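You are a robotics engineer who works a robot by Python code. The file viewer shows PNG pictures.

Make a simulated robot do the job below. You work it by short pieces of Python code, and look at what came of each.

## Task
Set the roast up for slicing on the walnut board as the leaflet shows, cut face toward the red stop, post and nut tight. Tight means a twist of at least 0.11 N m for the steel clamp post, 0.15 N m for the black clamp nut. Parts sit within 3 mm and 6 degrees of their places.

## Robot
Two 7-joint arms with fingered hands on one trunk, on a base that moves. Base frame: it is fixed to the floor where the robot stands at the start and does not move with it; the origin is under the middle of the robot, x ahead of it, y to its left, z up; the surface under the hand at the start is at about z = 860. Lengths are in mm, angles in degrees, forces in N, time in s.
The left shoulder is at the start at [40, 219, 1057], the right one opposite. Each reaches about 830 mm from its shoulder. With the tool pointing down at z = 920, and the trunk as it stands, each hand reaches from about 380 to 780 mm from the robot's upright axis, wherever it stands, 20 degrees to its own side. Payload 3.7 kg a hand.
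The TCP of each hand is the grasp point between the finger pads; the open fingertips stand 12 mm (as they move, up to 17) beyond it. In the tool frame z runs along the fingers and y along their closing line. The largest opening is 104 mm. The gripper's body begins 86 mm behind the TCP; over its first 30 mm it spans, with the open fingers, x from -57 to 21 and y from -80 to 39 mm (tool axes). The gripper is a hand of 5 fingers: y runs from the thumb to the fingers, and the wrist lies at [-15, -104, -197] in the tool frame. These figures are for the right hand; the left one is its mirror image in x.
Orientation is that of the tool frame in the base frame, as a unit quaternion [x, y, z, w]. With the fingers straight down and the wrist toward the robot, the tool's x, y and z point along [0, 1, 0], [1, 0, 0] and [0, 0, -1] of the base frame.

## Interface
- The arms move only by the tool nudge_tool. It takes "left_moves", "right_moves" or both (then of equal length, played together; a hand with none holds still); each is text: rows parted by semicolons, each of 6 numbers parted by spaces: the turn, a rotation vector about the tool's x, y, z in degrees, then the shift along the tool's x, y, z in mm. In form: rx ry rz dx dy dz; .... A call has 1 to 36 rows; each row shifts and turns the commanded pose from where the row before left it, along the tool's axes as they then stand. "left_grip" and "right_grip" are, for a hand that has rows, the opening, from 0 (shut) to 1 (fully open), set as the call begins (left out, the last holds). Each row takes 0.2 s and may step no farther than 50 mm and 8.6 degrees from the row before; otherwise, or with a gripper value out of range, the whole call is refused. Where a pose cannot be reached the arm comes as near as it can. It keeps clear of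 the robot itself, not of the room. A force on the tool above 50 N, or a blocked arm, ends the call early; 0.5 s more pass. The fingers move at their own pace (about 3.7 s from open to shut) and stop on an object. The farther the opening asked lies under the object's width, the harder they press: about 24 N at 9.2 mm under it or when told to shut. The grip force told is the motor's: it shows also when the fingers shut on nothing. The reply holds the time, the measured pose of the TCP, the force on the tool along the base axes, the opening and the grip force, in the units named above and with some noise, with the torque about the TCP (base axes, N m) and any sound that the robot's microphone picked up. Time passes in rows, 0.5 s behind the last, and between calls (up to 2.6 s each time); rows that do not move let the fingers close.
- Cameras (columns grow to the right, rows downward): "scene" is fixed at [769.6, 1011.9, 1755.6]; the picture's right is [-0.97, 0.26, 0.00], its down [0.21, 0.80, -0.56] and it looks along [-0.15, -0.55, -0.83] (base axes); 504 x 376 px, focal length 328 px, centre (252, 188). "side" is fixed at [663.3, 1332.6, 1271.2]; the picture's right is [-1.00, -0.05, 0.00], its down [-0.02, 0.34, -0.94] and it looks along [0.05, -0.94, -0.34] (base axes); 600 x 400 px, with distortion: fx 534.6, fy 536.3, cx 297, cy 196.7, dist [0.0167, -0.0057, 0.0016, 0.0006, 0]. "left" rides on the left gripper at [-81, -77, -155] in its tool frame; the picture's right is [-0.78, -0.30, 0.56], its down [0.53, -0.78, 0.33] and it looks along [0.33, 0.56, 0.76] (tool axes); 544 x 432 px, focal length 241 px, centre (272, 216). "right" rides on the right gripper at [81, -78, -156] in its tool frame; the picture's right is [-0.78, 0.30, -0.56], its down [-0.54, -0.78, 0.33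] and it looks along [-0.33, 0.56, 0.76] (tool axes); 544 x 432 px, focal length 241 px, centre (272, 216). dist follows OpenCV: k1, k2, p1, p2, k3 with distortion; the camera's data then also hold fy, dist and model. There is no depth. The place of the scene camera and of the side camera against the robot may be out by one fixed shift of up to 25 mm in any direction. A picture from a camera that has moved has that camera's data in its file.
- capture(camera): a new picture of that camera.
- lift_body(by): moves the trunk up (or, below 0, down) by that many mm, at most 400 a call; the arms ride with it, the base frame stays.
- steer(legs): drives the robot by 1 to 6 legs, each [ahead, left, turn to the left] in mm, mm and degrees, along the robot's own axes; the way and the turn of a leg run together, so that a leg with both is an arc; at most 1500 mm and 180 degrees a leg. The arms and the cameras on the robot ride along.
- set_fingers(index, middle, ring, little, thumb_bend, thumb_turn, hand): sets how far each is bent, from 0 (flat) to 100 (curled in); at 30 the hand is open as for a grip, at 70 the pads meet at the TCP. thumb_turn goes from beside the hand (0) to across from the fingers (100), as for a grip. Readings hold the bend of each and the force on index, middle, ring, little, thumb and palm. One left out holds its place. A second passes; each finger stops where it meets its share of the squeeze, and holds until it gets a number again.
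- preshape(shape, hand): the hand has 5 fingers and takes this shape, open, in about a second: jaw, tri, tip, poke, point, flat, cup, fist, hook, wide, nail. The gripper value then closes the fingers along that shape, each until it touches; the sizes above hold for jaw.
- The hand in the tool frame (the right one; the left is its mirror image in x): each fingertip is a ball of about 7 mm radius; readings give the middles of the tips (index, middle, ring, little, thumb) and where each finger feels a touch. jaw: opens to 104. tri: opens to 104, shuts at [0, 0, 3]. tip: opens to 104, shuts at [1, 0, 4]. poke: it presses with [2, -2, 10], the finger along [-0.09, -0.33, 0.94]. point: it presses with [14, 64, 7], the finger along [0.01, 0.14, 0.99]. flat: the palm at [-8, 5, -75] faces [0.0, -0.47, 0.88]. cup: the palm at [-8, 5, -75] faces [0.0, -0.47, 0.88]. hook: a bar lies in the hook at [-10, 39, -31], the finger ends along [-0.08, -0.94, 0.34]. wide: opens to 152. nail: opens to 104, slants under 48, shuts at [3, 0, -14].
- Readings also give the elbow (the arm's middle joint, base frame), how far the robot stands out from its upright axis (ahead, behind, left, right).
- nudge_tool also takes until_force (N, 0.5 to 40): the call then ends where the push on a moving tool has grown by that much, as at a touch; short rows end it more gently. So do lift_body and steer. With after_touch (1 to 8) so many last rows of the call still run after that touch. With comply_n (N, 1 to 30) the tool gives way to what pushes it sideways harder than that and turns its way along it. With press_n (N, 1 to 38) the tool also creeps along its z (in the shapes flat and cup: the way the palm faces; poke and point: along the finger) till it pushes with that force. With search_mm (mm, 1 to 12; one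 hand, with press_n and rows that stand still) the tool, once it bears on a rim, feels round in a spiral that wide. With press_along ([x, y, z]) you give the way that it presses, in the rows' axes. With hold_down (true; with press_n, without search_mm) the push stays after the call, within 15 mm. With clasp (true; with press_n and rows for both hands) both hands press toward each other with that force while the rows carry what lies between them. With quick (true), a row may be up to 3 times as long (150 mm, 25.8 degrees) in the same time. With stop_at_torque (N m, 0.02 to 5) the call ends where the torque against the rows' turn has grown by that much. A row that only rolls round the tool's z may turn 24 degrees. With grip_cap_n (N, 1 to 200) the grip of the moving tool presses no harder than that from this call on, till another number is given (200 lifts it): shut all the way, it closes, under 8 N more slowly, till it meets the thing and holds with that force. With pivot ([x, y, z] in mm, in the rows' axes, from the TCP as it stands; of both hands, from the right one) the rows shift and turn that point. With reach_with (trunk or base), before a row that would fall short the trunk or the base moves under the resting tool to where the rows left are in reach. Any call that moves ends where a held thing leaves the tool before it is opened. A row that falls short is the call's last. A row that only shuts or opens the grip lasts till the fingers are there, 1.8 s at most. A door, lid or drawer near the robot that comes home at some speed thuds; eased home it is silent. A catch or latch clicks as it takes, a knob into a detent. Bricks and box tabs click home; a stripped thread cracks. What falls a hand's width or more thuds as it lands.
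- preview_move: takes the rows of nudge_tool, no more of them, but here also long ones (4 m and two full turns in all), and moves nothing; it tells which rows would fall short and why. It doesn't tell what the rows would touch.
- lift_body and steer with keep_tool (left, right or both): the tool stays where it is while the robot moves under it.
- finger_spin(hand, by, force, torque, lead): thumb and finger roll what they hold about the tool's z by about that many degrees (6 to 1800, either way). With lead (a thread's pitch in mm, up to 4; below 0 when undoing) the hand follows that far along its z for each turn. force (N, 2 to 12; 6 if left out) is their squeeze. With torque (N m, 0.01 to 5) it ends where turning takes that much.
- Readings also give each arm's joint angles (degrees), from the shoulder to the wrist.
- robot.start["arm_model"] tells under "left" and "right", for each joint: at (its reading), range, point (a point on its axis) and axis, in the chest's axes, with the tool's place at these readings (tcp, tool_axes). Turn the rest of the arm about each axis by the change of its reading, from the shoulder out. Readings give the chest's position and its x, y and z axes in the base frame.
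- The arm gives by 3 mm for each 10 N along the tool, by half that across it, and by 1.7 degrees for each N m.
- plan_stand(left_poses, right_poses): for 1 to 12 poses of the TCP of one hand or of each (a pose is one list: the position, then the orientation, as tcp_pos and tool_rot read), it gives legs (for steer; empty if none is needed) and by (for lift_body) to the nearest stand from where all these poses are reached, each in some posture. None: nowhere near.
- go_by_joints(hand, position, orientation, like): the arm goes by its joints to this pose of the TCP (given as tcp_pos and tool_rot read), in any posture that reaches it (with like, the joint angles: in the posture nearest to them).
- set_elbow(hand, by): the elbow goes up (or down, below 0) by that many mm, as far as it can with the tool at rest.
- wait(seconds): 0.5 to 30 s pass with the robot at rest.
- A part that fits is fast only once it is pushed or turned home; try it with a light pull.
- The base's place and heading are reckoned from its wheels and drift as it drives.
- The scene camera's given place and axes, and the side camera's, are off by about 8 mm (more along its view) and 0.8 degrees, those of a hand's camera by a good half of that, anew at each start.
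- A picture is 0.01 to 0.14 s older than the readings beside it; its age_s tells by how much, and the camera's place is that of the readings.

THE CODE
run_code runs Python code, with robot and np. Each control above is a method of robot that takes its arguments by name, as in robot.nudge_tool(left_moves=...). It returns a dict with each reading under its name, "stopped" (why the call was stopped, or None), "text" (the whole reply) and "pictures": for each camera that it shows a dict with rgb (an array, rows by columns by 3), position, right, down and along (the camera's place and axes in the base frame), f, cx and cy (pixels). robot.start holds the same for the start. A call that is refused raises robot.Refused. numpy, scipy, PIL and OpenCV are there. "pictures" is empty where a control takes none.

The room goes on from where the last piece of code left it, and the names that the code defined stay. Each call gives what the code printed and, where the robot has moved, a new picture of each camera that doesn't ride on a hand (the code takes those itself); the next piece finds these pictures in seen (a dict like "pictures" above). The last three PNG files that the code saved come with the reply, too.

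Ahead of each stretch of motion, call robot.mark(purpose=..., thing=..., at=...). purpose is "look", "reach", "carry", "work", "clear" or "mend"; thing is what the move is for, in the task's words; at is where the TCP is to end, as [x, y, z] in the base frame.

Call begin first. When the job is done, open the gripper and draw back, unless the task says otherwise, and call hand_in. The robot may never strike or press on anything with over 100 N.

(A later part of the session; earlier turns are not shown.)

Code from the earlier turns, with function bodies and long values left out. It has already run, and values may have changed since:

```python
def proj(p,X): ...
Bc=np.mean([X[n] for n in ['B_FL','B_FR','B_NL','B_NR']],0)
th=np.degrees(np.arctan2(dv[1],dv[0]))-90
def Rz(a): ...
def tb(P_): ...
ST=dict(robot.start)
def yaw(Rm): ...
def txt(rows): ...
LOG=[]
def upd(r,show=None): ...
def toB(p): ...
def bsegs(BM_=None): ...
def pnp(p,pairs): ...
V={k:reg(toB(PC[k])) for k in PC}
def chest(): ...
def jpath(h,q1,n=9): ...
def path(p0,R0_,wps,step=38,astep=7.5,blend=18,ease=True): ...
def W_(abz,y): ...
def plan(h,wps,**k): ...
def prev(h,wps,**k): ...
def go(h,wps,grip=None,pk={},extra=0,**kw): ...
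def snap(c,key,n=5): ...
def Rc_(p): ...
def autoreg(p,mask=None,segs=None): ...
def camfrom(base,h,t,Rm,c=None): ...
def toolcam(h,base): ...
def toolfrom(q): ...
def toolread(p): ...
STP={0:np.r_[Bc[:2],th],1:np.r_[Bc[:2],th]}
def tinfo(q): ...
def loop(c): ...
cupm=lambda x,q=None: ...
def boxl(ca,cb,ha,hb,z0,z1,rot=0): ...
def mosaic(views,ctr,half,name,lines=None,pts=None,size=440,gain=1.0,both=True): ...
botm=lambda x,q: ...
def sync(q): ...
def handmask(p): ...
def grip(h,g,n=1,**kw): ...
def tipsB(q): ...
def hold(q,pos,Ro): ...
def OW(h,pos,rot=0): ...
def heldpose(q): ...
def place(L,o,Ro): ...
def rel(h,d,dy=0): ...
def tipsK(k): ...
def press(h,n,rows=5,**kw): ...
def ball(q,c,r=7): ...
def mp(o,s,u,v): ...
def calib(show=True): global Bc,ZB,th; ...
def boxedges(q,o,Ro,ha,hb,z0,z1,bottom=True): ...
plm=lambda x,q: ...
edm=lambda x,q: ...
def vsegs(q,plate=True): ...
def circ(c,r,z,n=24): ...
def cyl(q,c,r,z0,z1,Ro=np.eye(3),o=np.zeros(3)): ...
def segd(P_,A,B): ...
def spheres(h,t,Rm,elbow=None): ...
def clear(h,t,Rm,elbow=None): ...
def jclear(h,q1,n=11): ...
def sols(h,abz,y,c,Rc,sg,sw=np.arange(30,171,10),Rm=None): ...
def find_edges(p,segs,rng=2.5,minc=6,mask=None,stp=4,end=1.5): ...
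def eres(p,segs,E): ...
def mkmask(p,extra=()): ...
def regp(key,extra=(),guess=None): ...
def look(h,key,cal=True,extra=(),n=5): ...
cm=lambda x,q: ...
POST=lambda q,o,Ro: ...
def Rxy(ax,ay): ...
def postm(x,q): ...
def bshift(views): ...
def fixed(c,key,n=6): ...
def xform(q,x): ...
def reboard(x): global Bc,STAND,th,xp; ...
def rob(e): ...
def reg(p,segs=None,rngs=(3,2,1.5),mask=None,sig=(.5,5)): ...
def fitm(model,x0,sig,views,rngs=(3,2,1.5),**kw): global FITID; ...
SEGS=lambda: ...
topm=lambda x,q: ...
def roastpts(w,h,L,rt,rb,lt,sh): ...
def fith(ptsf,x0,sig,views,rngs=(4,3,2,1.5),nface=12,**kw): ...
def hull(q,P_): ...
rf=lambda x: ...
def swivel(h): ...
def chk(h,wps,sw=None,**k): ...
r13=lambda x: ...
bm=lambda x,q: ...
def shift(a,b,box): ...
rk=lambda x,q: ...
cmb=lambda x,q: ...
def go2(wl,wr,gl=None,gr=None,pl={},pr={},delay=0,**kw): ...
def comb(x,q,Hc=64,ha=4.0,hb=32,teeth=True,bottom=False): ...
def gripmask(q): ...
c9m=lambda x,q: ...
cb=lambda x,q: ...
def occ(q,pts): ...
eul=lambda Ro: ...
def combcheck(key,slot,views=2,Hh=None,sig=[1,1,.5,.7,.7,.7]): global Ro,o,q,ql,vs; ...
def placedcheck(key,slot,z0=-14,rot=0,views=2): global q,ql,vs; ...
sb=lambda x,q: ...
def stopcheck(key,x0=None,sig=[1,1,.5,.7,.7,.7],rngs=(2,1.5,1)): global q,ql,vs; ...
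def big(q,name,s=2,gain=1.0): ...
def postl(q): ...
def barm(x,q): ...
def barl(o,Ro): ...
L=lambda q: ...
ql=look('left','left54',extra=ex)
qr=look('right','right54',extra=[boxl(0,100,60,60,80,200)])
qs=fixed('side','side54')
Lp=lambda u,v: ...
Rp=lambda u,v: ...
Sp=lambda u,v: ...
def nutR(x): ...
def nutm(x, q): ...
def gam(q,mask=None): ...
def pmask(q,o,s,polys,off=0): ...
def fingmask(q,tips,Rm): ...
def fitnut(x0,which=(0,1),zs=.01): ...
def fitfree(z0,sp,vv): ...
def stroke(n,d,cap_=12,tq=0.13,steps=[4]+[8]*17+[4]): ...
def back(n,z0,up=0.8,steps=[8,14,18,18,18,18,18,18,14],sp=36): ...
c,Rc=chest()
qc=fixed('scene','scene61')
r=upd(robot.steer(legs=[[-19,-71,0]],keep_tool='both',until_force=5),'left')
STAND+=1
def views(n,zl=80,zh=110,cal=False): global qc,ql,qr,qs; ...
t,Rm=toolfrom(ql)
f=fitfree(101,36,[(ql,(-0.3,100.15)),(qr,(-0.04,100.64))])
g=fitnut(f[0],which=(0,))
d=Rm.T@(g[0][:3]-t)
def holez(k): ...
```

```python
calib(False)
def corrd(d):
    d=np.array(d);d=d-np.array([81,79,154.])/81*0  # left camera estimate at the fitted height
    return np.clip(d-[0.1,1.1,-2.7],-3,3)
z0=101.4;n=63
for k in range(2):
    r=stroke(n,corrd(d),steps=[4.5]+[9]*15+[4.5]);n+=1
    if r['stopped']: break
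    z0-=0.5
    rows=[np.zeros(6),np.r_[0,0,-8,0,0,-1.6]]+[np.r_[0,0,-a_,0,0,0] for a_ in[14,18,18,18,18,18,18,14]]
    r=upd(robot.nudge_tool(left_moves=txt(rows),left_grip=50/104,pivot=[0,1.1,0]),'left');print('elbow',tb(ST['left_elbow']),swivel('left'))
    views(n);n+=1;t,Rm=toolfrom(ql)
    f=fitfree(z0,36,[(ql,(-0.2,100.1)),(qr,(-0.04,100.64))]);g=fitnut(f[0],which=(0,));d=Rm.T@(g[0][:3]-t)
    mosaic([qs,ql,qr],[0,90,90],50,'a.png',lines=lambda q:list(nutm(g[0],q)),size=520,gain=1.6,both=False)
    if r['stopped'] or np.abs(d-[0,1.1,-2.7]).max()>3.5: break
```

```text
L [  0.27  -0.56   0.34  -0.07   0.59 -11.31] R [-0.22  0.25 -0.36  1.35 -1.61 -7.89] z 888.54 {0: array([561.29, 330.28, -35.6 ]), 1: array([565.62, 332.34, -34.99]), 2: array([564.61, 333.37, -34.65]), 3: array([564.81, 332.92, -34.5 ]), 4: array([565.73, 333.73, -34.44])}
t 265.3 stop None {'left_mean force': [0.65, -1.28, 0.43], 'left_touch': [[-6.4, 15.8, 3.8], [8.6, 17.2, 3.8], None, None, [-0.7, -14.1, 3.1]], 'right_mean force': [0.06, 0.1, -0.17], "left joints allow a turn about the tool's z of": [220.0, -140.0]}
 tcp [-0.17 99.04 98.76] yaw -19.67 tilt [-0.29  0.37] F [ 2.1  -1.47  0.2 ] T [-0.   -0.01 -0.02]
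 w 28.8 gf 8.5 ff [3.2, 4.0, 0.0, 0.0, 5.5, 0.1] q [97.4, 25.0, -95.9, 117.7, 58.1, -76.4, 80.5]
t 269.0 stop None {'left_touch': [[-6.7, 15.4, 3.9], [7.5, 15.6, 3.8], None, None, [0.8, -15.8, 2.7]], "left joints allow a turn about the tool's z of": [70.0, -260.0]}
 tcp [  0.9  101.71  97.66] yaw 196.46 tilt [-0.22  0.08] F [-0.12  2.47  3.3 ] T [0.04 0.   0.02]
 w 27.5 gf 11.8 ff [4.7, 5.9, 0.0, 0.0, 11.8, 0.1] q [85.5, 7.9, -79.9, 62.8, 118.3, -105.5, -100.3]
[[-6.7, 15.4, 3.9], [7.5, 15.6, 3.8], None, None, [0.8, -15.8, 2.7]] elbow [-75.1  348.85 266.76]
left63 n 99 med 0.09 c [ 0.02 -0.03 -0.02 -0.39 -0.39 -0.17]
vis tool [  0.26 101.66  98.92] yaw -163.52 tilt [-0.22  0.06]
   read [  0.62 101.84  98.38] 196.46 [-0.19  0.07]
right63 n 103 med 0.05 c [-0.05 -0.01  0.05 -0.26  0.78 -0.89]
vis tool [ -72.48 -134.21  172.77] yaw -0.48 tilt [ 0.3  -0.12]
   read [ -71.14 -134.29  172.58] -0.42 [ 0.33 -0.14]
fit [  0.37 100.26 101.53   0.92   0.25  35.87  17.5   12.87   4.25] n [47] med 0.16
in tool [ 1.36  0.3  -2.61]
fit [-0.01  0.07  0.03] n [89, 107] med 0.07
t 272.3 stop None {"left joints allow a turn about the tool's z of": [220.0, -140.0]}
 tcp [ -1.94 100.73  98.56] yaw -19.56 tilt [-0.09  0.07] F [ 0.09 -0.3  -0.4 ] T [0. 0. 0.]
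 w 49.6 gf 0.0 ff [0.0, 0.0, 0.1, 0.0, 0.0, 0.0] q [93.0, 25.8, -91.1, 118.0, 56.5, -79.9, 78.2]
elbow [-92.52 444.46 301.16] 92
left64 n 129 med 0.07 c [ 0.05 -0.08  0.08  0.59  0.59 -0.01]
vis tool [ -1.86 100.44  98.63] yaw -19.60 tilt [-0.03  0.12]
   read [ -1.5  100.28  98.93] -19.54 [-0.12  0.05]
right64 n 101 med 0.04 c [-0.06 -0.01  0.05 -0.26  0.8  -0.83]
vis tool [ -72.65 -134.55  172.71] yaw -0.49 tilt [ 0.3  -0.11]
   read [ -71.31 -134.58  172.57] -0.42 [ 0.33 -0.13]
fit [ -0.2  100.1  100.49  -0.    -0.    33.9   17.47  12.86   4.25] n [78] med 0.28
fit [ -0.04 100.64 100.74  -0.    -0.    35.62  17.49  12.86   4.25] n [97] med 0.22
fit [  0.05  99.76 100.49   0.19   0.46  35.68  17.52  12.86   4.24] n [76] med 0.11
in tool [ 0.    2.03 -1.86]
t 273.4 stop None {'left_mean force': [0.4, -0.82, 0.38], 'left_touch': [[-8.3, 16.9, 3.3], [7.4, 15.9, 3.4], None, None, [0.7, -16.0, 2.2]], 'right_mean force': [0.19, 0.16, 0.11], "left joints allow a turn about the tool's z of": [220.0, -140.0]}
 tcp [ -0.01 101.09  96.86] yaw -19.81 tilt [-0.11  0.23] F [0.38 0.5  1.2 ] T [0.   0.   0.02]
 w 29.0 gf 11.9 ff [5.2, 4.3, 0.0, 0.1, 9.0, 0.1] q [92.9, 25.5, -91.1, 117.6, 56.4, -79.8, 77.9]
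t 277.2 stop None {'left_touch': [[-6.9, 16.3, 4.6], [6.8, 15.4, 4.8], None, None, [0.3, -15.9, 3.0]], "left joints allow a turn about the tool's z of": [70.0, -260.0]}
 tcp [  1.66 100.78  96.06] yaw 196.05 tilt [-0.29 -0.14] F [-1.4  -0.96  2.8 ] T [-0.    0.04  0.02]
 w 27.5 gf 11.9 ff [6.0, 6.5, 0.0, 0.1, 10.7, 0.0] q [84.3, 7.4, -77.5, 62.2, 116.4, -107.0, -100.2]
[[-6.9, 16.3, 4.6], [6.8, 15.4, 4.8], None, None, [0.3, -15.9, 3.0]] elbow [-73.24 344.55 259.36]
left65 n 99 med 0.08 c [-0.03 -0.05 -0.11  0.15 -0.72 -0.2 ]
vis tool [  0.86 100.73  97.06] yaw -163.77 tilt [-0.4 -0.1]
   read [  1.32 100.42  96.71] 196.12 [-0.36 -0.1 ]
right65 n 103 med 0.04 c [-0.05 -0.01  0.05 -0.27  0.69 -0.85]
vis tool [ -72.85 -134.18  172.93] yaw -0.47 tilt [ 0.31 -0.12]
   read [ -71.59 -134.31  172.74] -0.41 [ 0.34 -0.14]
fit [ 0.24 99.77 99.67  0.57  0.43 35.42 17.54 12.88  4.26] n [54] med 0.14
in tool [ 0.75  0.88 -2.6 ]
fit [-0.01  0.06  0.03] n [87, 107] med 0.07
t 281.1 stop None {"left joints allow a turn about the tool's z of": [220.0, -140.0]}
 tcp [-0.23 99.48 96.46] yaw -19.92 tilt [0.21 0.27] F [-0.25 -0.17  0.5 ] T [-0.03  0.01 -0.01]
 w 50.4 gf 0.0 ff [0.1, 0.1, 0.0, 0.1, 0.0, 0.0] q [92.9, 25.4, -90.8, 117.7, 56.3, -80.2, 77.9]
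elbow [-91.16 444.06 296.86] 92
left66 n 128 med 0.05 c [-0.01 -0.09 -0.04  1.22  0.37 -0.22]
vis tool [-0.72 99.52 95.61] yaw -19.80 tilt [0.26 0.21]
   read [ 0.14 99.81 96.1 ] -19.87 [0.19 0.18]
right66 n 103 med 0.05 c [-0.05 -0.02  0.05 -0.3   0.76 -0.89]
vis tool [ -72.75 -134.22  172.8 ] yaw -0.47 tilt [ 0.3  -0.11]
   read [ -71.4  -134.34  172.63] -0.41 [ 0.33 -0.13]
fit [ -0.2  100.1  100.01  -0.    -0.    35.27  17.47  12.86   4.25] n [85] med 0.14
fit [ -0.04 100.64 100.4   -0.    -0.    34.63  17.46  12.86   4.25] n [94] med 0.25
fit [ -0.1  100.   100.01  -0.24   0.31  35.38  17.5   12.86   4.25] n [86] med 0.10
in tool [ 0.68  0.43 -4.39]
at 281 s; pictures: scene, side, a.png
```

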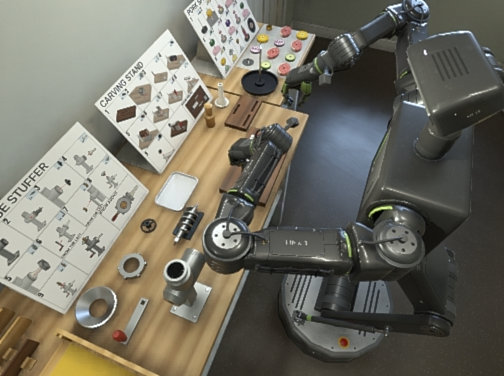

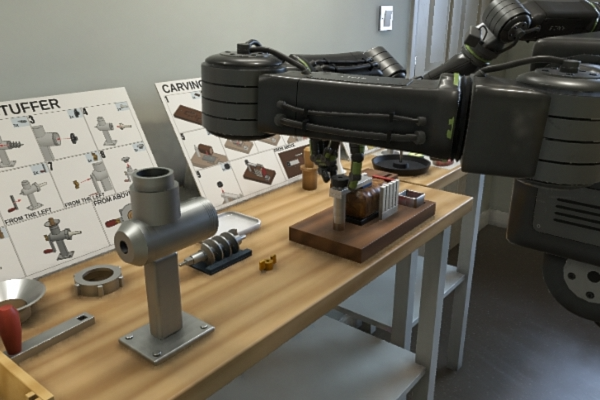

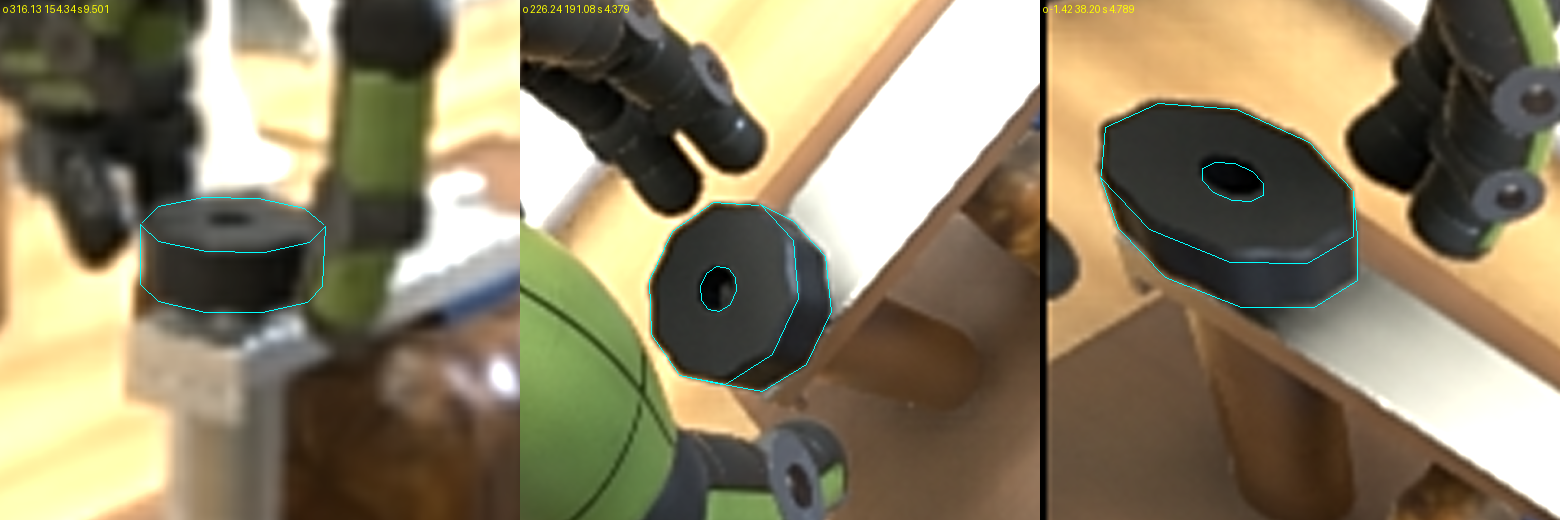

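```python
def corrd(d): return np.clip(np.array(d)-[0.1,1.1,-2.0],-3,3)*[0.8,0.8,1]
for k in range(2):
    r=stroke(n,corrd(d));n+=1
    if r['stopped']: break
    z0-=0.5
    rows=[np.zeros(6),np.r_[0,0,-8,0,0,-2.0]]+[np.r_[0,0,-a_,0,0,0] for a_ in[14,18,18,18,18,18,18,14]]
    r=upd(robot.nudge_tool(left_moves=txt(rows),left_grip=50/104,pivot=[0,1.1,0]),'left');print('elbow',tb(ST['left_elbow']),swivel('left'))
    views(n);n+=1;t,Rm=toolfrom(ql)
    f=fitfree(z0,36,[(ql,(-0.2,100.1)),(qr,(-0.04,100.64))]);g=fitnut(f[0],which=(0,));d=Rm.T@(g[0][:3]-t)
    mosaic([qs,ql,qr],[0,90,90],50,'a.png',lines=lambda q:list(nutm(g[0],q)),size=520,gain=1.6,both=False)
    if r['stopped'] or np.abs(d-[0,1.1,-2.]).max()>3.5: break
```

```text
t 282.3 stop None {'left_mean force': [0.25, -1.41, 0.21], 'left_touch': [[-6.1, 17.2, 3.9], [7.6, 16.3, 4.2], None, None, [-0.6, -15.6, 2.0]], 'right_mean force': [0.27, -0.09, 0.1], "left joints allow a turn about the tool's z of": [220.0, -140.0]}
 tcp [ -1.16 100.3   96.16] yaw -20.03 tilt [0.07 0.09] F [ 2.15 -1.19  0.6 ] T [ 0.01 -0.03 -0.05]
 w 28.9 gf 11.7 ff [5.4, 5.3, 0.1, 0.1, 9.2, 0.0] q [93.1, 25.5, -90.6, 117.9, 56.5, -80.3, 77.8]
t 286.5 stop None {'left_touch': [[-5.9, 16.3, 3.8], [5.6, 15.9, 3.5], None, None, [-0.1, -16.2, 2.3]], "left joints allow a turn about the tool's z of": [70.0, -260.0]}
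 tcp [  1.33 100.55  96.06] yaw 196.21 tilt [-0.36  0.01] F [-0.28  1.99  4.6 ] T [ 0.01 -0.01  0.02]
 w 27.4 gf 11.5 ff [7.2, 6.3, 0.0, 0.0, 11.2, 0.0] q [84.4, 7.2, -76.9, 62.1, 116.3, -107.5, -99.6]
[[-5.9, 16.3, 3.8], [5.6, 15.9, 3.5], None, None, [-0.1, -16.2, 2.3]] elbow [-77.47 343.83 258.46]
left67 n 97 med 0.08 c [-0.03 -0.04 -0.09  0.2  -0.47  0.25]
vis tool [  0.27 100.68  96.71] yaw -163.65 tilt [-0.45  0.04]
   read [  0.71 100.59  96.81] 196.25 [-0.42  0.04]
right67 n 102 med 0.04 c [-0.04 -0.01  0.05 -0.19  0.81 -0.84]
vis tool [ -72.69 -134.01  172.95] yaw -0.47 tilt [ 0.32 -0.13]
   read [ -71.39 -134.    172.74] -0.41 [ 0.34 -0.15]
fit [-0.14 99.27 99.31  5.89 -2.57 37.91 17.47 12.87  4.26] n [47] med 0.18
in tool [ 1.23  0.82 -2.61]
fit [-0.01  0.06  0.03] n [88, 107] med 0.07
t 289.8 stop None {"left joints allow a turn about the tool's z of": [220.0, -140.0]}
 tcp [-1.38 99.91 97.26] yaw -19.67 tilt [0. 0.] F [-0.32  1.35  0.2 ] T [-0.02  0.01 -0.03]
 w 50.2 gf 0.1 ff [0.0, 0.1, 0.0, 0.1, 0.1, 0.0] q [92.1, 25.6, -89.6, 117.9, 56.1, -81.0, 77.7]
elbow [-91.65 446.02 292.56] 92
left68 n 129 med 0.07 c [ 0.   -0.09 -0.06  1.24  0.16 -0.32]
vis tool [-1.37 99.39 97.2 ] yaw -19.53 tilt [ 0.1  -0.04]
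   read [-0.57 99.92 97.55] -19.60 [ 0.02 -0.05]
right68 n 102 med 0.04 c [-0.06 -0.01  0.05 -0.2   0.83 -0.8 ]
vis tool [ -72.6  -134.6   172.62] yaw -0.49 tilt [ 0.3  -0.11]
   read [ -71.27 -134.55  172.47] -0.42 [ 0.33 -0.13]
fit [ -0.2  100.1   99.53  -0.    -0.    35.87  17.47  12.86   4.25] n [80] med 0.25
fit [ -0.04 100.64  99.82  -0.    -0.    35.46  17.47  12.87   4.25] n [93] med 0.22
fit [ 0.06 99.84 99.53  0.18  0.53 36.76 17.49 12.86  4.25] n [79] med 0.11
in tool [ 0.9   1.2  -2.33]
t 291.4 stop None {'left_mean force': [-0.03, -2.18, 0.22], 'left_touch': [[-6.9, 17.0, 4.7], [5.6, 17.0, 3.2], None, None, [0.1, -15.1, 2.8]], 'right_mean force': [-0.2, -0.14, -0.08], "left joints allow a turn about the tool's z of": [220.0, -140.0]}
 tcp [  0.89 100.85  96.56] yaw -19.92 tilt [0. 0.] F [ 1.22 -1.95 -0.2 ] T [ 0.01 -0.03  0.04]
 w 24.5 gf 11.9 ff [6.7, 5.9, 0.1, 0.0, 10.2, 0.1] q [92.0, 25.7, -89.6, 118.0, 56.2, -80.9, 77.3]
t 295.6 stop None {'left_touch': [[-6.2, 16.8, 3.7], [6.2, 15.5, 3.9], None, None, [-0.1, -15.9, 2.3]], "left joints allow a turn about the tool's z of": [70.0, -260.0]}
 tcp [ 1.82 99.31 96.86] yaw 196.21 tilt [-0.51 -0.06] F [-0.17  0.61  2.9 ] T [ 0.07 -0.04  0.07]
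 w 24.5 gf 11.4 ff [6.6, 6.1, 0.1, 0.0, 11.8, 0.0] q [84.1, 7.0, -76.3, 61.8, 115.8, -107.9, -99.7]
[[-6.2, 16.8, 3.7], [6.2, 15.5, 3.9], None, None, [-0.1, -15.9, 2.3]] elbow [-73.99 342.82 253.36]
left69 n 83 med 0.08 c [-0.03 -0.   -0.12  1.11 -0.58 -0.07]
vis tool [  0.95 100.35  96.77] yaw -163.68 tilt [-0.51  0.01]
   read [ 1.25 99.19 97.21] 196.21 [-0.48 -0.04]
right69 n 102 med 0.04 c [-0.04 -0.02  0.05 -0.25  0.72 -0.84]
vis tool [ -72.8  -134.37  172.87] yaw -0.47 tilt [ 0.32 -0.12]
   read [ -71.55 -134.46  172.69] -0.41 [ 0.34 -0.14]
fit [ 0.71 99.67 99.38  6.79 -2.25 40.35 17.45 12.86  4.24] n [33] med 0.15
in tool [ 0.58  0.44 -2.61]
fit [-0.01  0.04  0.02] n [88, 105] med 0.07
t 298.9 stop None {"left joints allow a turn about the tool's z of": [220.0, -140.0]}
 tcp [ 0.35 99.51 96.46] yaw -19.92 tilt [0. 0.] F [ 0.23 -0.69  1.  ] T [ 0.01 -0.02 -0.03]
 w 50.1 gf 0.0 ff [0.1, 0.0, 0.1, 0.0, 0.0, 0.1] q [90.4, 25.6, -88.2, 117.7, 55.5, -81.9, 76.5]
elbow [-95.37 443.84 287.46] 89
left70 n 126 med 0.05 c [-0.02 -0.06 -0.06  1.51  0.43 -0.83]
vis tool [-0.99 99.6  96.71] yaw -19.79 tilt [-0.03  0.01]
   read [  0.54 100.16  96.99] -19.86 [-0.08  0.01]
right70 n 102 med 0.05 c [-0.05 -0.01  0.05 -0.24  0.84 -0.78]
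vis tool [ -72.67 -134.5   172.58] yaw -0.48 tilt [ 0.29 -0.11]
   read [ -71.33 -134.47  172.47] -0.42 [ 0.32 -0.13]
fit [ -0.2  100.1   99.05  -0.    -0.    37.76  17.47  12.86   4.25] n [80] med 0.14
fit [ -0.04 100.64  99.23  -0.    -0.    37.61  17.46  12.86   4.25] n [99] med 0.24
fit [ -0.11 100.    99.05   0.02   0.28  38.05  17.48  12.85   4.26] n [78] med 0.10
in tool [ 0.67  0.69 -2.34]
at 299 s; pictures: scene, side, a.png
```

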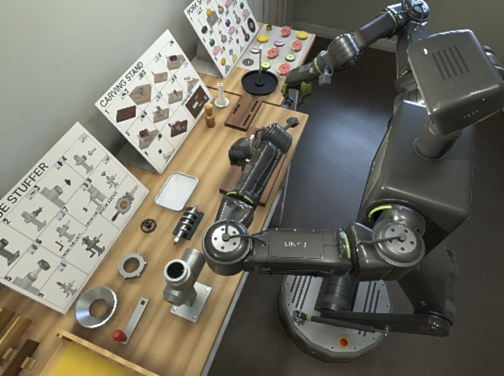

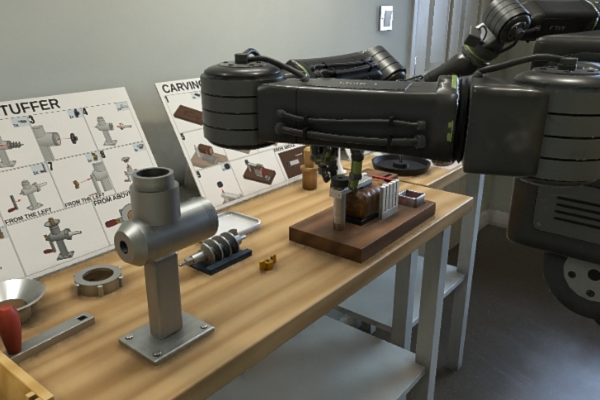

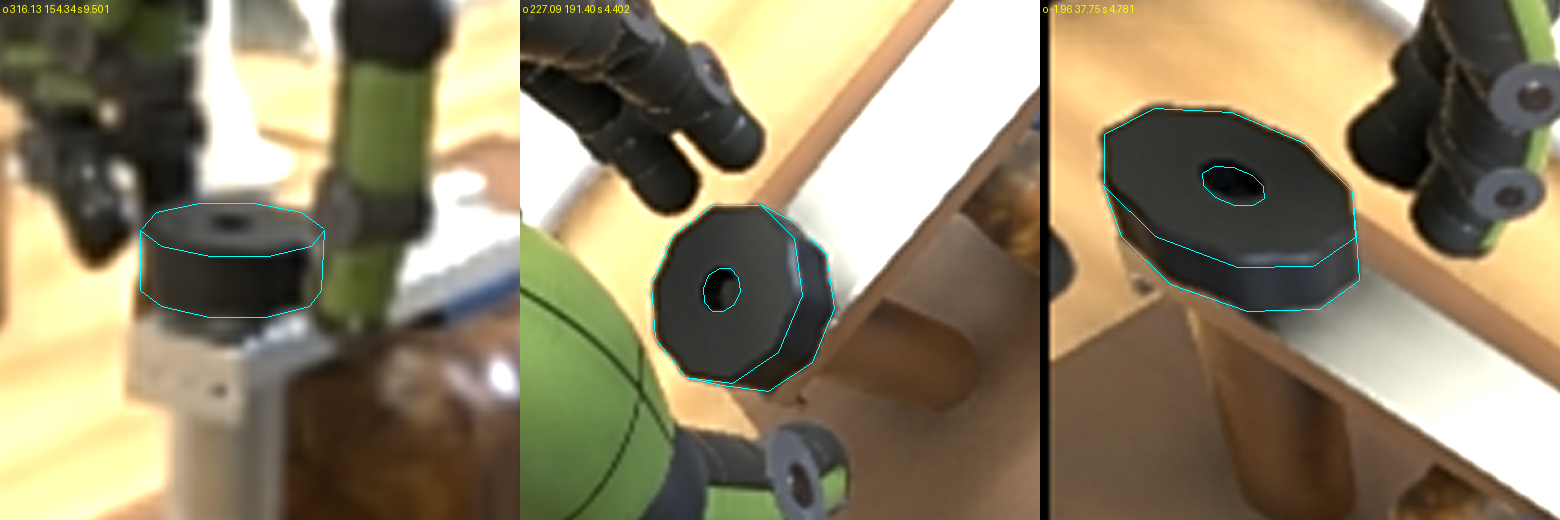

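```python
upd(robot.nudge_tool(left_moves=txt([np.r_[0,0,-2,0.1,-0.4,-0.2]]+[np.zeros(6)]*3),left_grip=0.1,grip_cap_n=18),'left')
r=upd(robot.nudge_tool(left_moves=txt([np.r_[0,0,2.5,0,0,0]]*20),pivot=[0,0.8,0],stop_at_torque=0.2),'left')
print([l for l in r['text'].split('\n') if 'sound' in l.lower() or 'stop' in l.lower() or 'heard' in l.lower()])
print(ST['left_touch'])
views(71);t,Rm=toolfrom(ql)
f=fitfree(99,(yaw(Rm)+20+4)%36,[(ql,(-0.2,100.1)),(qr,(-0.04,100.64))])
def fitbar():
    o=[]
    for q in(ql,qr):
        mm=occ(q,[np.concatenate(boxl(0,100,19,19,84,101))])|fingmask(q,tipsB(ql),toolfrom(ql)[1])|handmask(q)
        o.append(fitm(barm,[0.5,100.6,80,0,0,0],[2,2,.01,.5,.01,4],[dict(q,mask=mm)],rngs=(4,2.5,1.5),end=0.5,stp=2))
    return o
b_=fitbar()
mosaic([qs,ql,qr],[0,80,85],60,'a.png',lines=lambda q:list(nutm(f[0],q))+barl(b_[0][:3],Rz(180+b_[0][5])),size=520,gain=1.4)
```

```text
t 300.1 stop None {'left_mean force': [0.66, -1.53, 0.58], 'left_touch': [[-6.7, 14.1, 4.3], [7.0, 16.3, 4.2], None, None, [-0.2, -16.7, 2.2]], 'right_mean force': [0.22, -0.07, -0.08], "left joints allow a turn about the tool's z of": [220.0, -130.0]}
 tcp [  0.59 100.04  95.76] yaw -17.75 tilt [-0.18  0.14] F [ 3.   -2.07  0.3 ] T [-0.01 -0.03 -0.02]
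 w 26.0 gf 14.5 ff [6.8, 6.2, 0.0, 0.0, 10.6, 0.1] q [90.4, 24.8, -88.3, 117.6, 55.1, -83.5, 78.5]
t 304.6 stop None {'left_touch': [[-7.3, 15.1, 3.2], [6.6, 16.7, 3.7], None, None, [0.1, -16.2, 3.0]], "left joints allow a turn about the tool's z of": [170.0, -180.0]}
 tcp [  0.47 100.57  95.66] yaw -67.73 tilt [-0.01  0.26] F [ 0.14 -0.03 -0.4 ] T [-0.01 -0.02  0.03]
 w 24.4 gf 12.9 ff [9.0, 8.1, 0.0, 0.0, 14.1, 0.0] q [88.6, 33.3, -85.9, 108.7, 82.9, -57.3, 11.5]
[]
[[-7.3, 15.1, 3.2], [6.6, 16.7, 3.7], None, None, [0.1, -16.2, 3.0]]
left71 n 97 med 0.05 c [-0.02  0.02 -0.08  1.21 -0.18 -1.32]
vis tool [ -0.94 100.36  96.86] yaw -67.66 tilt [-0.07  0.23]
   read [ 0.88 99.98 96.55] -67.72 [-0.02  0.25]
right71 n 102 med 0.04 c [-0.04 -0.01  0.05 -0.23  0.75 -0.82]
vis tool [ -72.59 -134.02  172.81] yaw -0.46 tilt [ 0.31 -0.12]
   read [ -71.33 -134.08  172.64] -0.40 [ 0.34 -0.15]
fit [ -0.2  100.1   99.7    0.    -0.    23.99  17.47  12.86   4.25] n [56] med 0.16
fit [ -0.04 100.64  99.2   -0.    -0.    25.38  17.45  12.86   4.25] n [72] med 0.20
fit [  0.79 100.73  80.    -0.09  -0.     0.4 ] n [49] med 0.09
fit [ 1.04 99.9  80.   -0.4  -0.   -0.13] n [92] med 0.16
at 305 s; pictures: scene, side, a.png
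```

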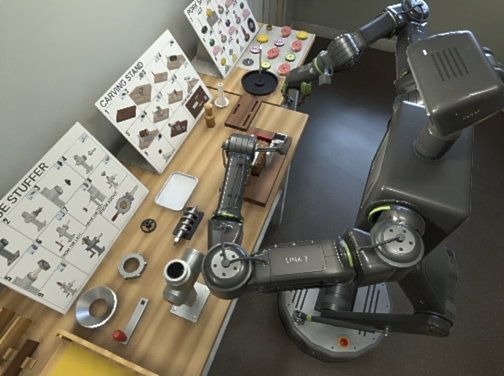

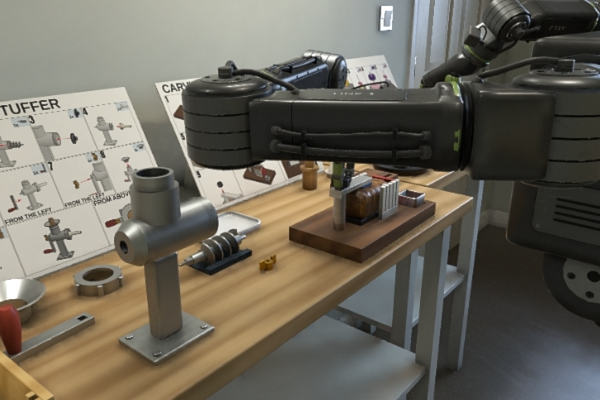

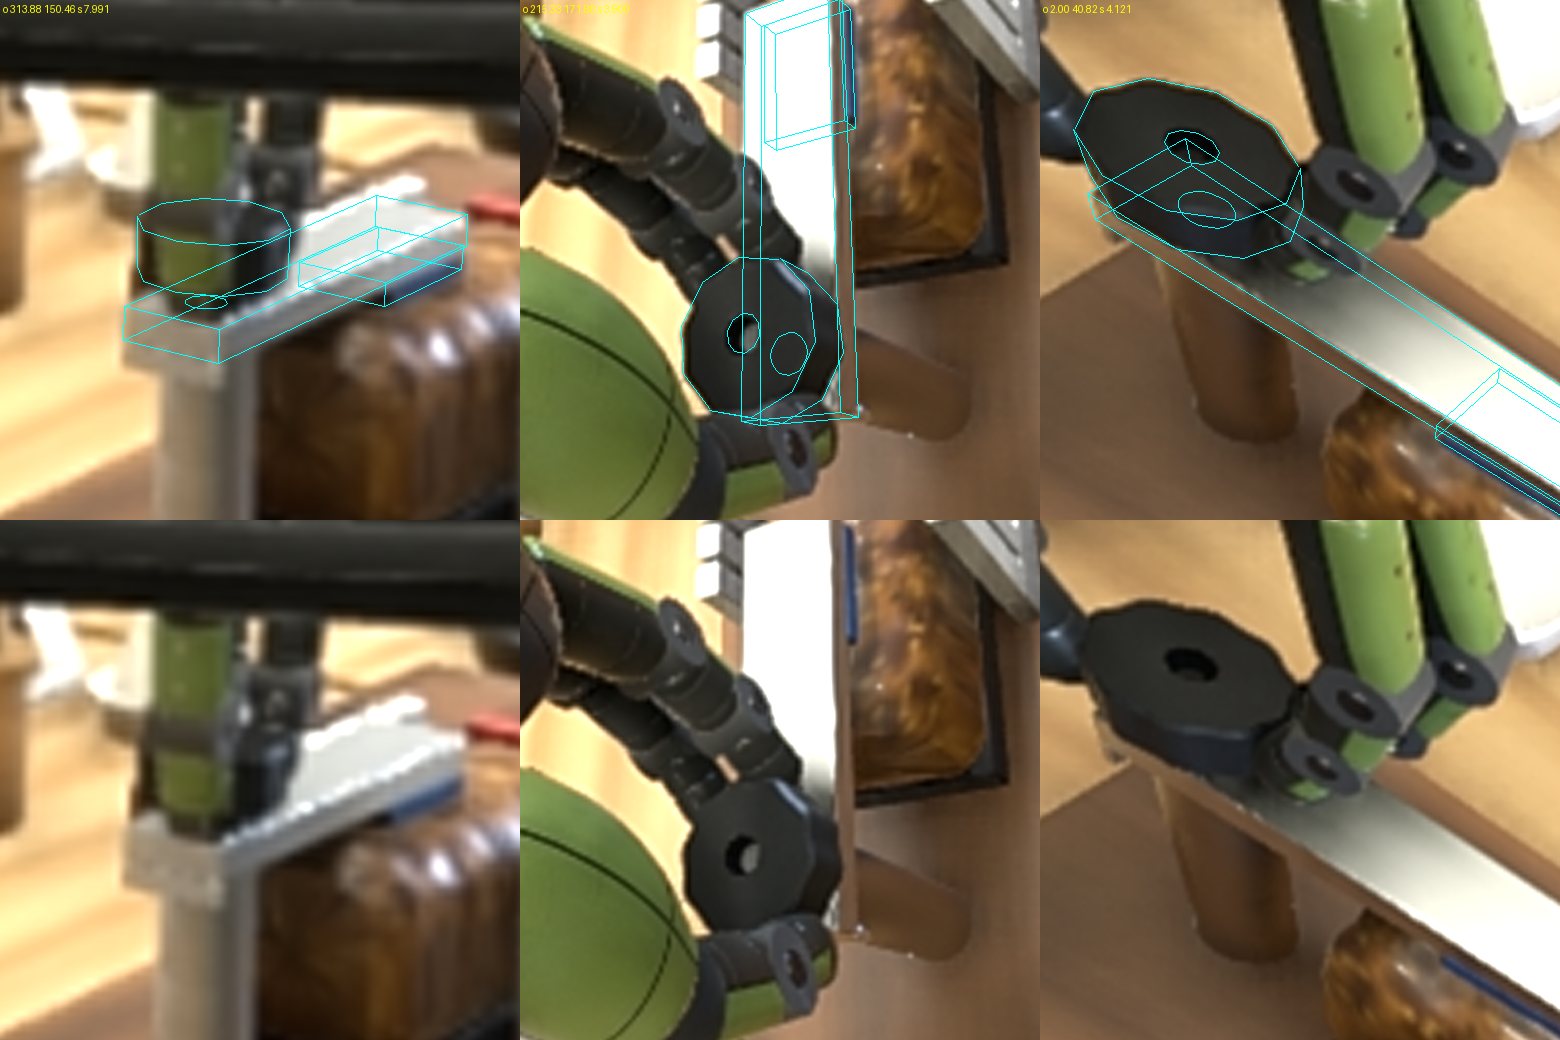

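```python
r=upd(robot.nudge_tool(left_moves=txt([np.r_[0,0,a_,0,0,0] for a_ in[3]+[6]*15+[3]]),pivot=[0,0.8,0],press_n=2,comply_n=2,stop_at_torque=0.13),'left')
print(ST['left_touch'])
if not r['stopped']:
    rows=[np.zeros(6),np.r_[0,0,-8,0,0,-1.8]]+[np.r_[0,0,-a_,0,0,0] for a_ in[14,18,18,18,18,18,18,14]]
    r=upd(robot.nudge_tool(left_moves=txt(rows),left_grip=50/104,pivot=[0,1.1,0]),'left');print('elbow',tb(ST['left_elbow']))
views(72);t,Rm=toolfrom(ql)
f=fitfree(98.6,(yaw(Rm)+20+1)%36,[(ql,(-0.2,100.1)),(qr,(-0.04,100.64))]);g=fitnut(f[0],which=(0,));d=Rm.T@(g[0][:3]-t)
b_=fitbar()
mosaic([qs,ql,qr],[0,80,85],60,'a.png',lines=lambda q:list(nutm(f[0],q))+barl(b_[0][:3],Rz(180+b_[0][5])),size=520,gain=1.4)
```

```text
t 308.5 stop None {'left_touch': [[-7.0, 14.4, 4.1], [6.2, 16.3, 5.3], None, None, [1.9, -15.9, 2.4]], "left joints allow a turn about the tool's z of": [70.0, -260.0]}
 tcp [ -0.06 100.81  95.26] yaw 196.46 tilt [0.08 0.22] F [-1.49  1.28  2.5 ] T [-0.01  0.01  0.03]
 w 25.8 gf 18.0 ff [9.9, 9.4, 0.0, 0.0, 16.4, 0.0] q [83.9, 7.4, -76.3, 62.9, 115.5, -107.6, -99.0]
[[-7.0, 14.4, 4.1], [6.2, 16.3, 5.3], None, None, [1.9, -15.9, 2.4]]
t 311.8 stop None {"left joints allow a turn about the tool's z of": [220.0, -140.0]}
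 tcp [-0.49 99.67 95.66] yaw -19.56 tilt [-0.18  0.14] F [ 0.78 -0.43 -0.6 ] T [-0.01  0.01 -0.02]
 w 50.3 gf 0.1 ff [0.0, 0.0, 0.0, 0.0, 0.0, 0.0] q [90.8, 25.5, -88.5, 117.8, 55.7, -82.0, 77.0]
elbow [-92.8  442.21 286.36]
left72 n 128 med 0.07 c [-0.01 -0.09 -0.    0.95  1.01 -0.75]
vis tool [-1.62 99.65 96.75] yaw -19.50 tilt [-0.08  0.18]
   read [-0.22 99.35 96.89] -19.53 [-0.14  0.13]
right72 n 102 med 0.04 c [-0.05 -0.01  0.05 -0.16  0.77 -0.9 ]
vis tool [ -72.57 -134.52  173.11] yaw -0.48 tilt [ 0.32 -0.11]
   read [ -71.27 -134.5   172.84] -0.41 [ 0.34 -0.13]
fit [ -0.2  100.1   98.74  -0.    -0.    -0.01  17.47  12.86   4.25] n [82] med 0.28
fit [ -0.04 100.64  98.86  -0.    -0.    -0.61  17.48  12.86   4.25] n [99] med 0.24
fit [ 0.06 99.73 98.74  0.43  0.59 -0.43 17.49 12.86  4.25] n [82] med 0.10
in tool [ 0.64  1.55 -1.99]
fit [  0.76 100.18  80.    -0.66  -0.    -0.21] n [100] med 0.11
fit [ 1.19 99.96 80.   -0.47 -0.   -0.3 ] n [98] med 0.15
at 312 s; pictures: scene, side, a.png
```

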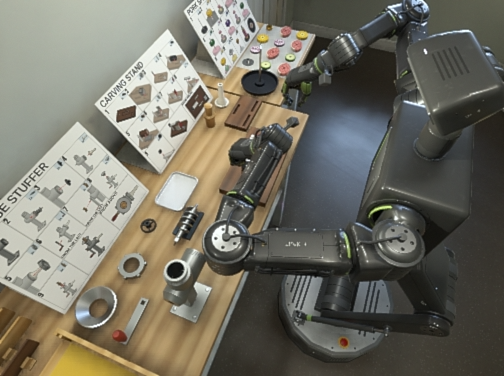

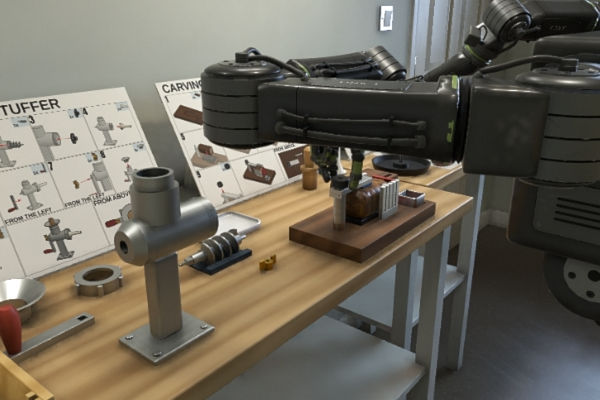

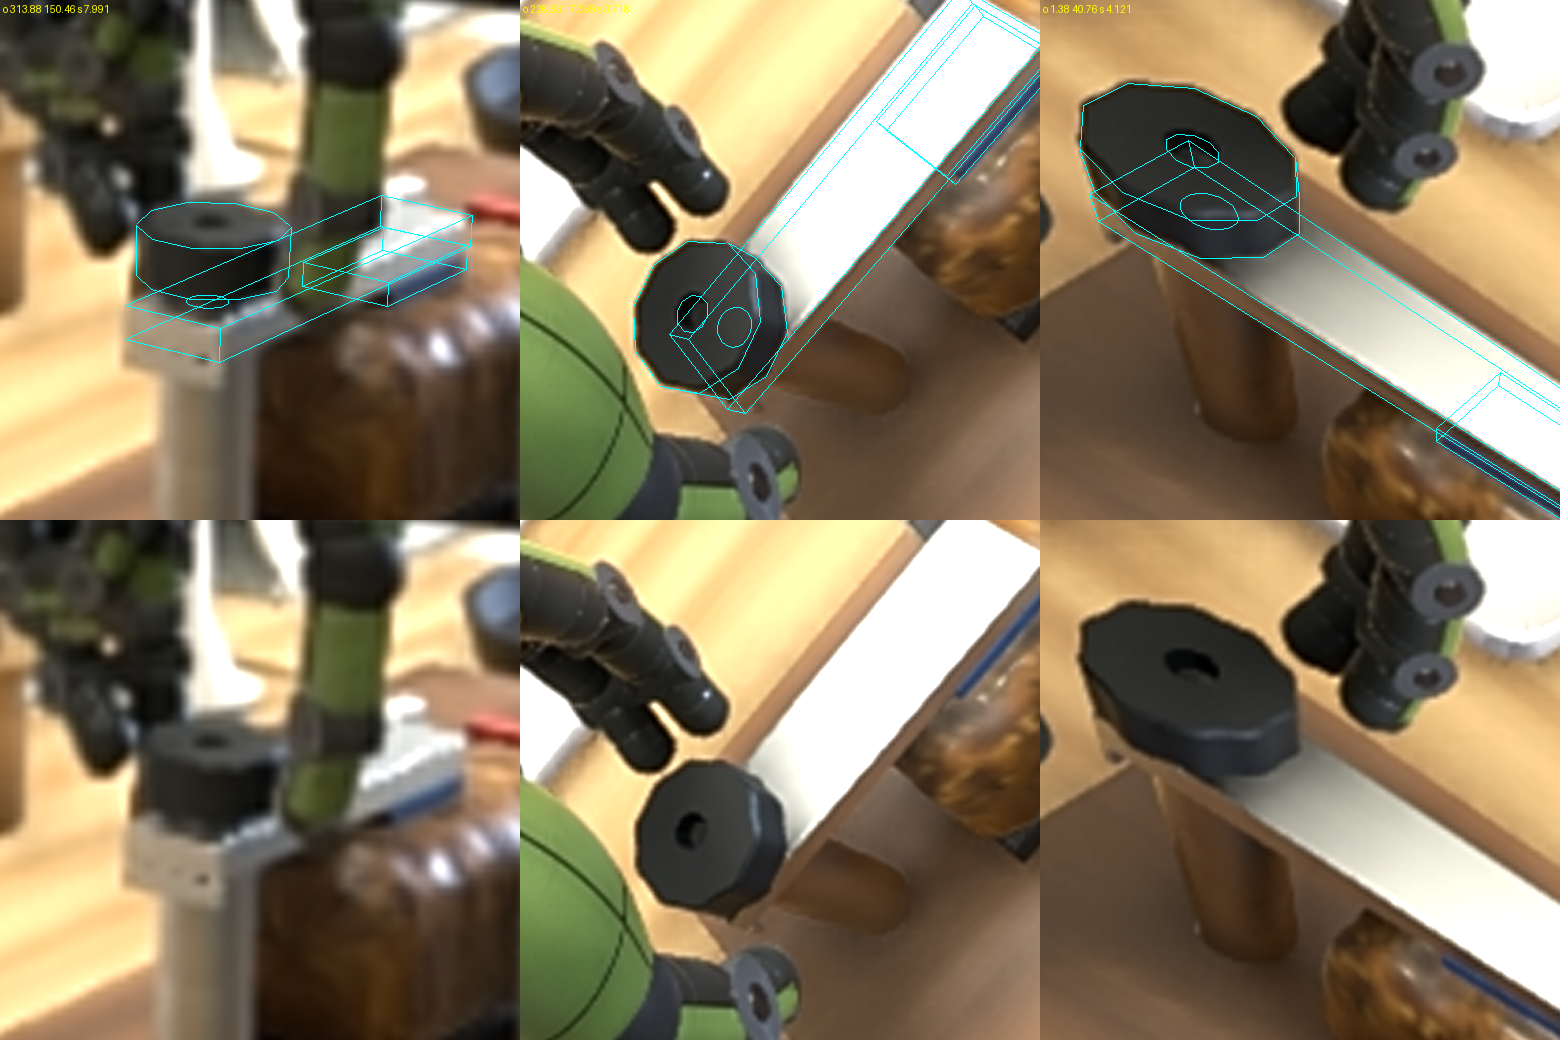

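```python
r=stroke(73,corrd(d),cap_=16,tq=0.12,steps=[2]+[5]*28+[2])
print([l for l in r['text'].split('\n') if 'sound' in l.lower() or 'heard' in l.lower()])
b_=fitbar()
```

```text
t 313.5 stop None {'left_mean force': [0.73, -2.68, 0.54], 'left_touch': [[-7.7, 14.6, 4.0], [7.7, 17.3, 3.8], None, None, [-0.2, -15.9, 2.9]], 'right_mean force': [0.08, -0.04, 0.31], "left joints allow a turn about the tool's z of": [220.0, -140.0]}
 tcp [-0.89 99.03 96.06] yaw -19.81 tilt [-0.11  0.23] F [ 2.22 -2.    0.5 ] T [-0.03 -0.06 -0.01]
 w 25.7 gf 16.0 ff [8.2, 8.7, 0.1, 0.1, 12.9, 0.1] q [90.8, 25.4, -88.5, 117.7, 55.7, -82.0, 76.8]
t 318.6 stop stopped in row 22 (left hand): the torque grew by the amount asked; the commanded pose is now the measured one {'left_touch': [[-8.4, 14.0, 4.2], [7.4, 14.8, 3.9], None, None, [0.1, -16.9, 1.6]], "left joints allow a turn about the tool's z of": [120.0, -240.0], 'stopped in row 22 (left hand)': 'the torque grew by the amount asked; the commanded pose is now the measured one'}
 tcp [ 0.54 99.77 95.36] yaw -119.41 tilt [-0.36  0.33] F [-2.3   1.58  0.8 ] T [-0.02  0.02  0.1 ]
 w 25.1 gf 16.2 ff [7.3, 7.6, 0.2, 0.0, 15.5, 0.0] q [81.9, 22.3, -75.7, 83.5, 112.5, -80.4, -57.8]
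[[-8.4, 14.0, 4.2], [7.4, 14.8, 3.9], None, None, [0.1, -16.9, 1.6]] elbow [-91.67 428.55 242.56]
left73 n 91 med 0.08 c [ 0.08  0.04 -0.02  1.21 -0.29  0.56]
vis tool [-0.31 99.96 94.9 ] yaw -119.52 tilt [-0.5   0.27]
   read [ 0.86 99.71 95.94] -119.48 [-0.43  0.27]
right73 n 103 med 0.05 c [-0.05 -0.01  0.05 -0.25  0.76 -0.8 ]
vis tool [ -72.83 -134.05  172.93] yaw -0.47 tilt [ 0.32 -0.12]
   read [ -71.55 -134.11  172.79] -0.41 [ 0.34 -0.14]
fit [-0.01 99.66 97.5  -1.05  1.04 10.3  17.46 12.85  4.24] n [53] med 0.24
in tool [ 0.38  0.1  -2.6 ]
fit [-0.01  0.06  0.03] n [87, 107] med 0.07
[]
numpy/_core/fromnumeric.py:3860: RuntimeWarning: Mean of empty slice.
  return _methods._mean(a, axis=axis, dtype=dtype,
numpy/_core/_methods.py:144: RuntimeWarning: invalid value encountered in scalar divide
  ret = ret.dtype.type(ret / rcount)
fit [  0.5 100.6  80.    0.    0.    0. ] n [0] med nan
fit [ 1.34 99.83 80.   -0.42 -0.   -1.4 ] n [90] med 0.17
at 319 s; pictures: scene, side, a.png
```

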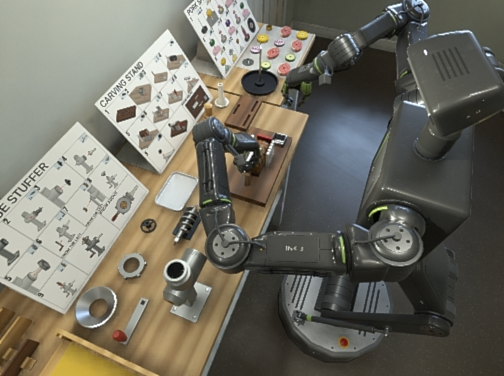

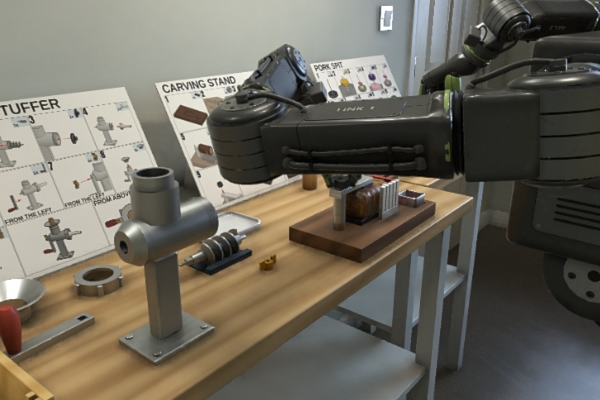

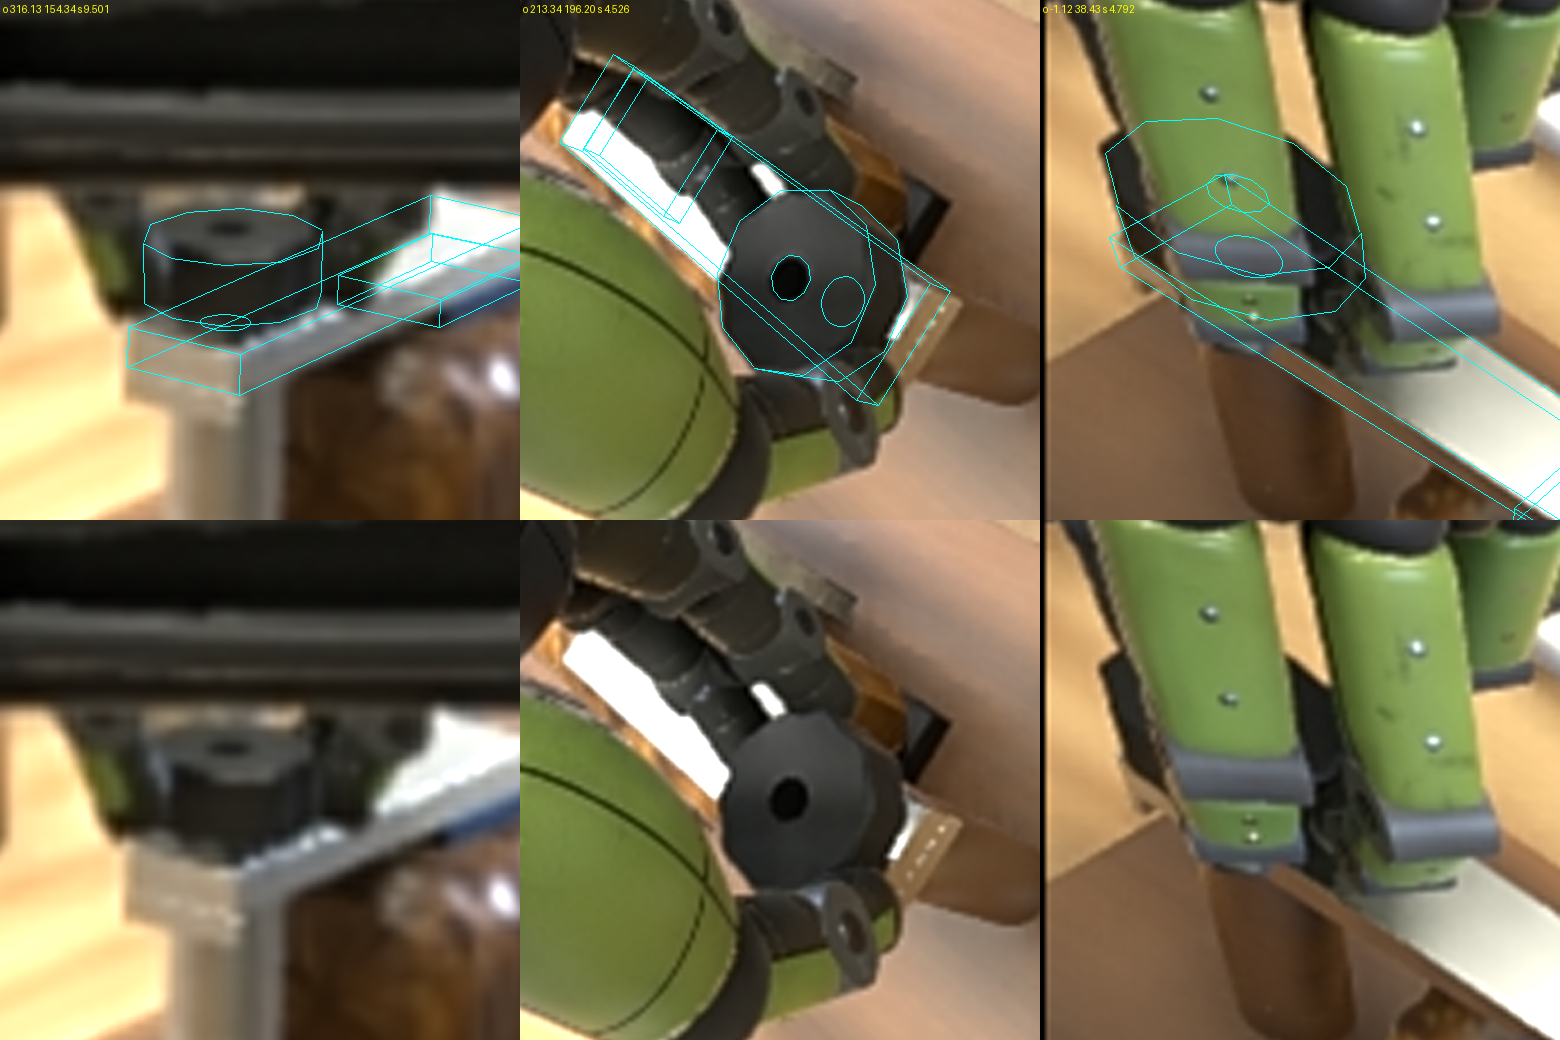

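```python
def tq(n=25):
    T=[];F=[]
    for i in range(n):
        r=robot.capture(camera='side')
        if 'left_torque' not in r: print(r.keys());return
        T.append(r['left_torque']);F.append(r['left_contact_force'])
    T=np.array(T);F=np.array(F);print('T',np.round(T.mean(0),3).tolist(),np.round(T.std(0),3).tolist(),'F',F.mean(0),r['time']);return T.mean(0)
tq()
fr=[(l['time'],l['left_torque'][2]) for l in LOG if 'left_torque' in l and l['time']>200 and l.get('left_grasp_force',1)<0.3]
print(np.mean([x[1] for x in fr]),np.std([x[1] for x in fr]),fr[-10:])
print([(l['time'],l['left_torque'][2],l['stopped']) for l in LOG if 'left_torque' in l and 110<l['time']<128])
```

```text
dict_keys(['stopped', 'text', 'taken', 'pictures'])
-0.0005263157894736838 0.0216366366222047 [(233.0, -0.03), (253.2, 0.04), (261.9, -0.03), (264.2, 0.03), (264.2, 0.03), (272.3, 0.0), (281.1, -0.01), (289.8, -0.03), (298.9, -0.03), (311.8, -0.02)]
[(114.6, 0.0, 'the grip shut on nothing'), (115.5, -0.01, None), (118.3, 0.01, None), (119.8, 0.01, None), (122.6, 0.14, 'stopped in row 6 (left hand): the torque grew by the amount asked; the commanded pose is now the measured one'), (124.1, -0.03, None), (127.6, 0.04, None)]
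at 319 s; pictures: none, as the robot has not moved
```

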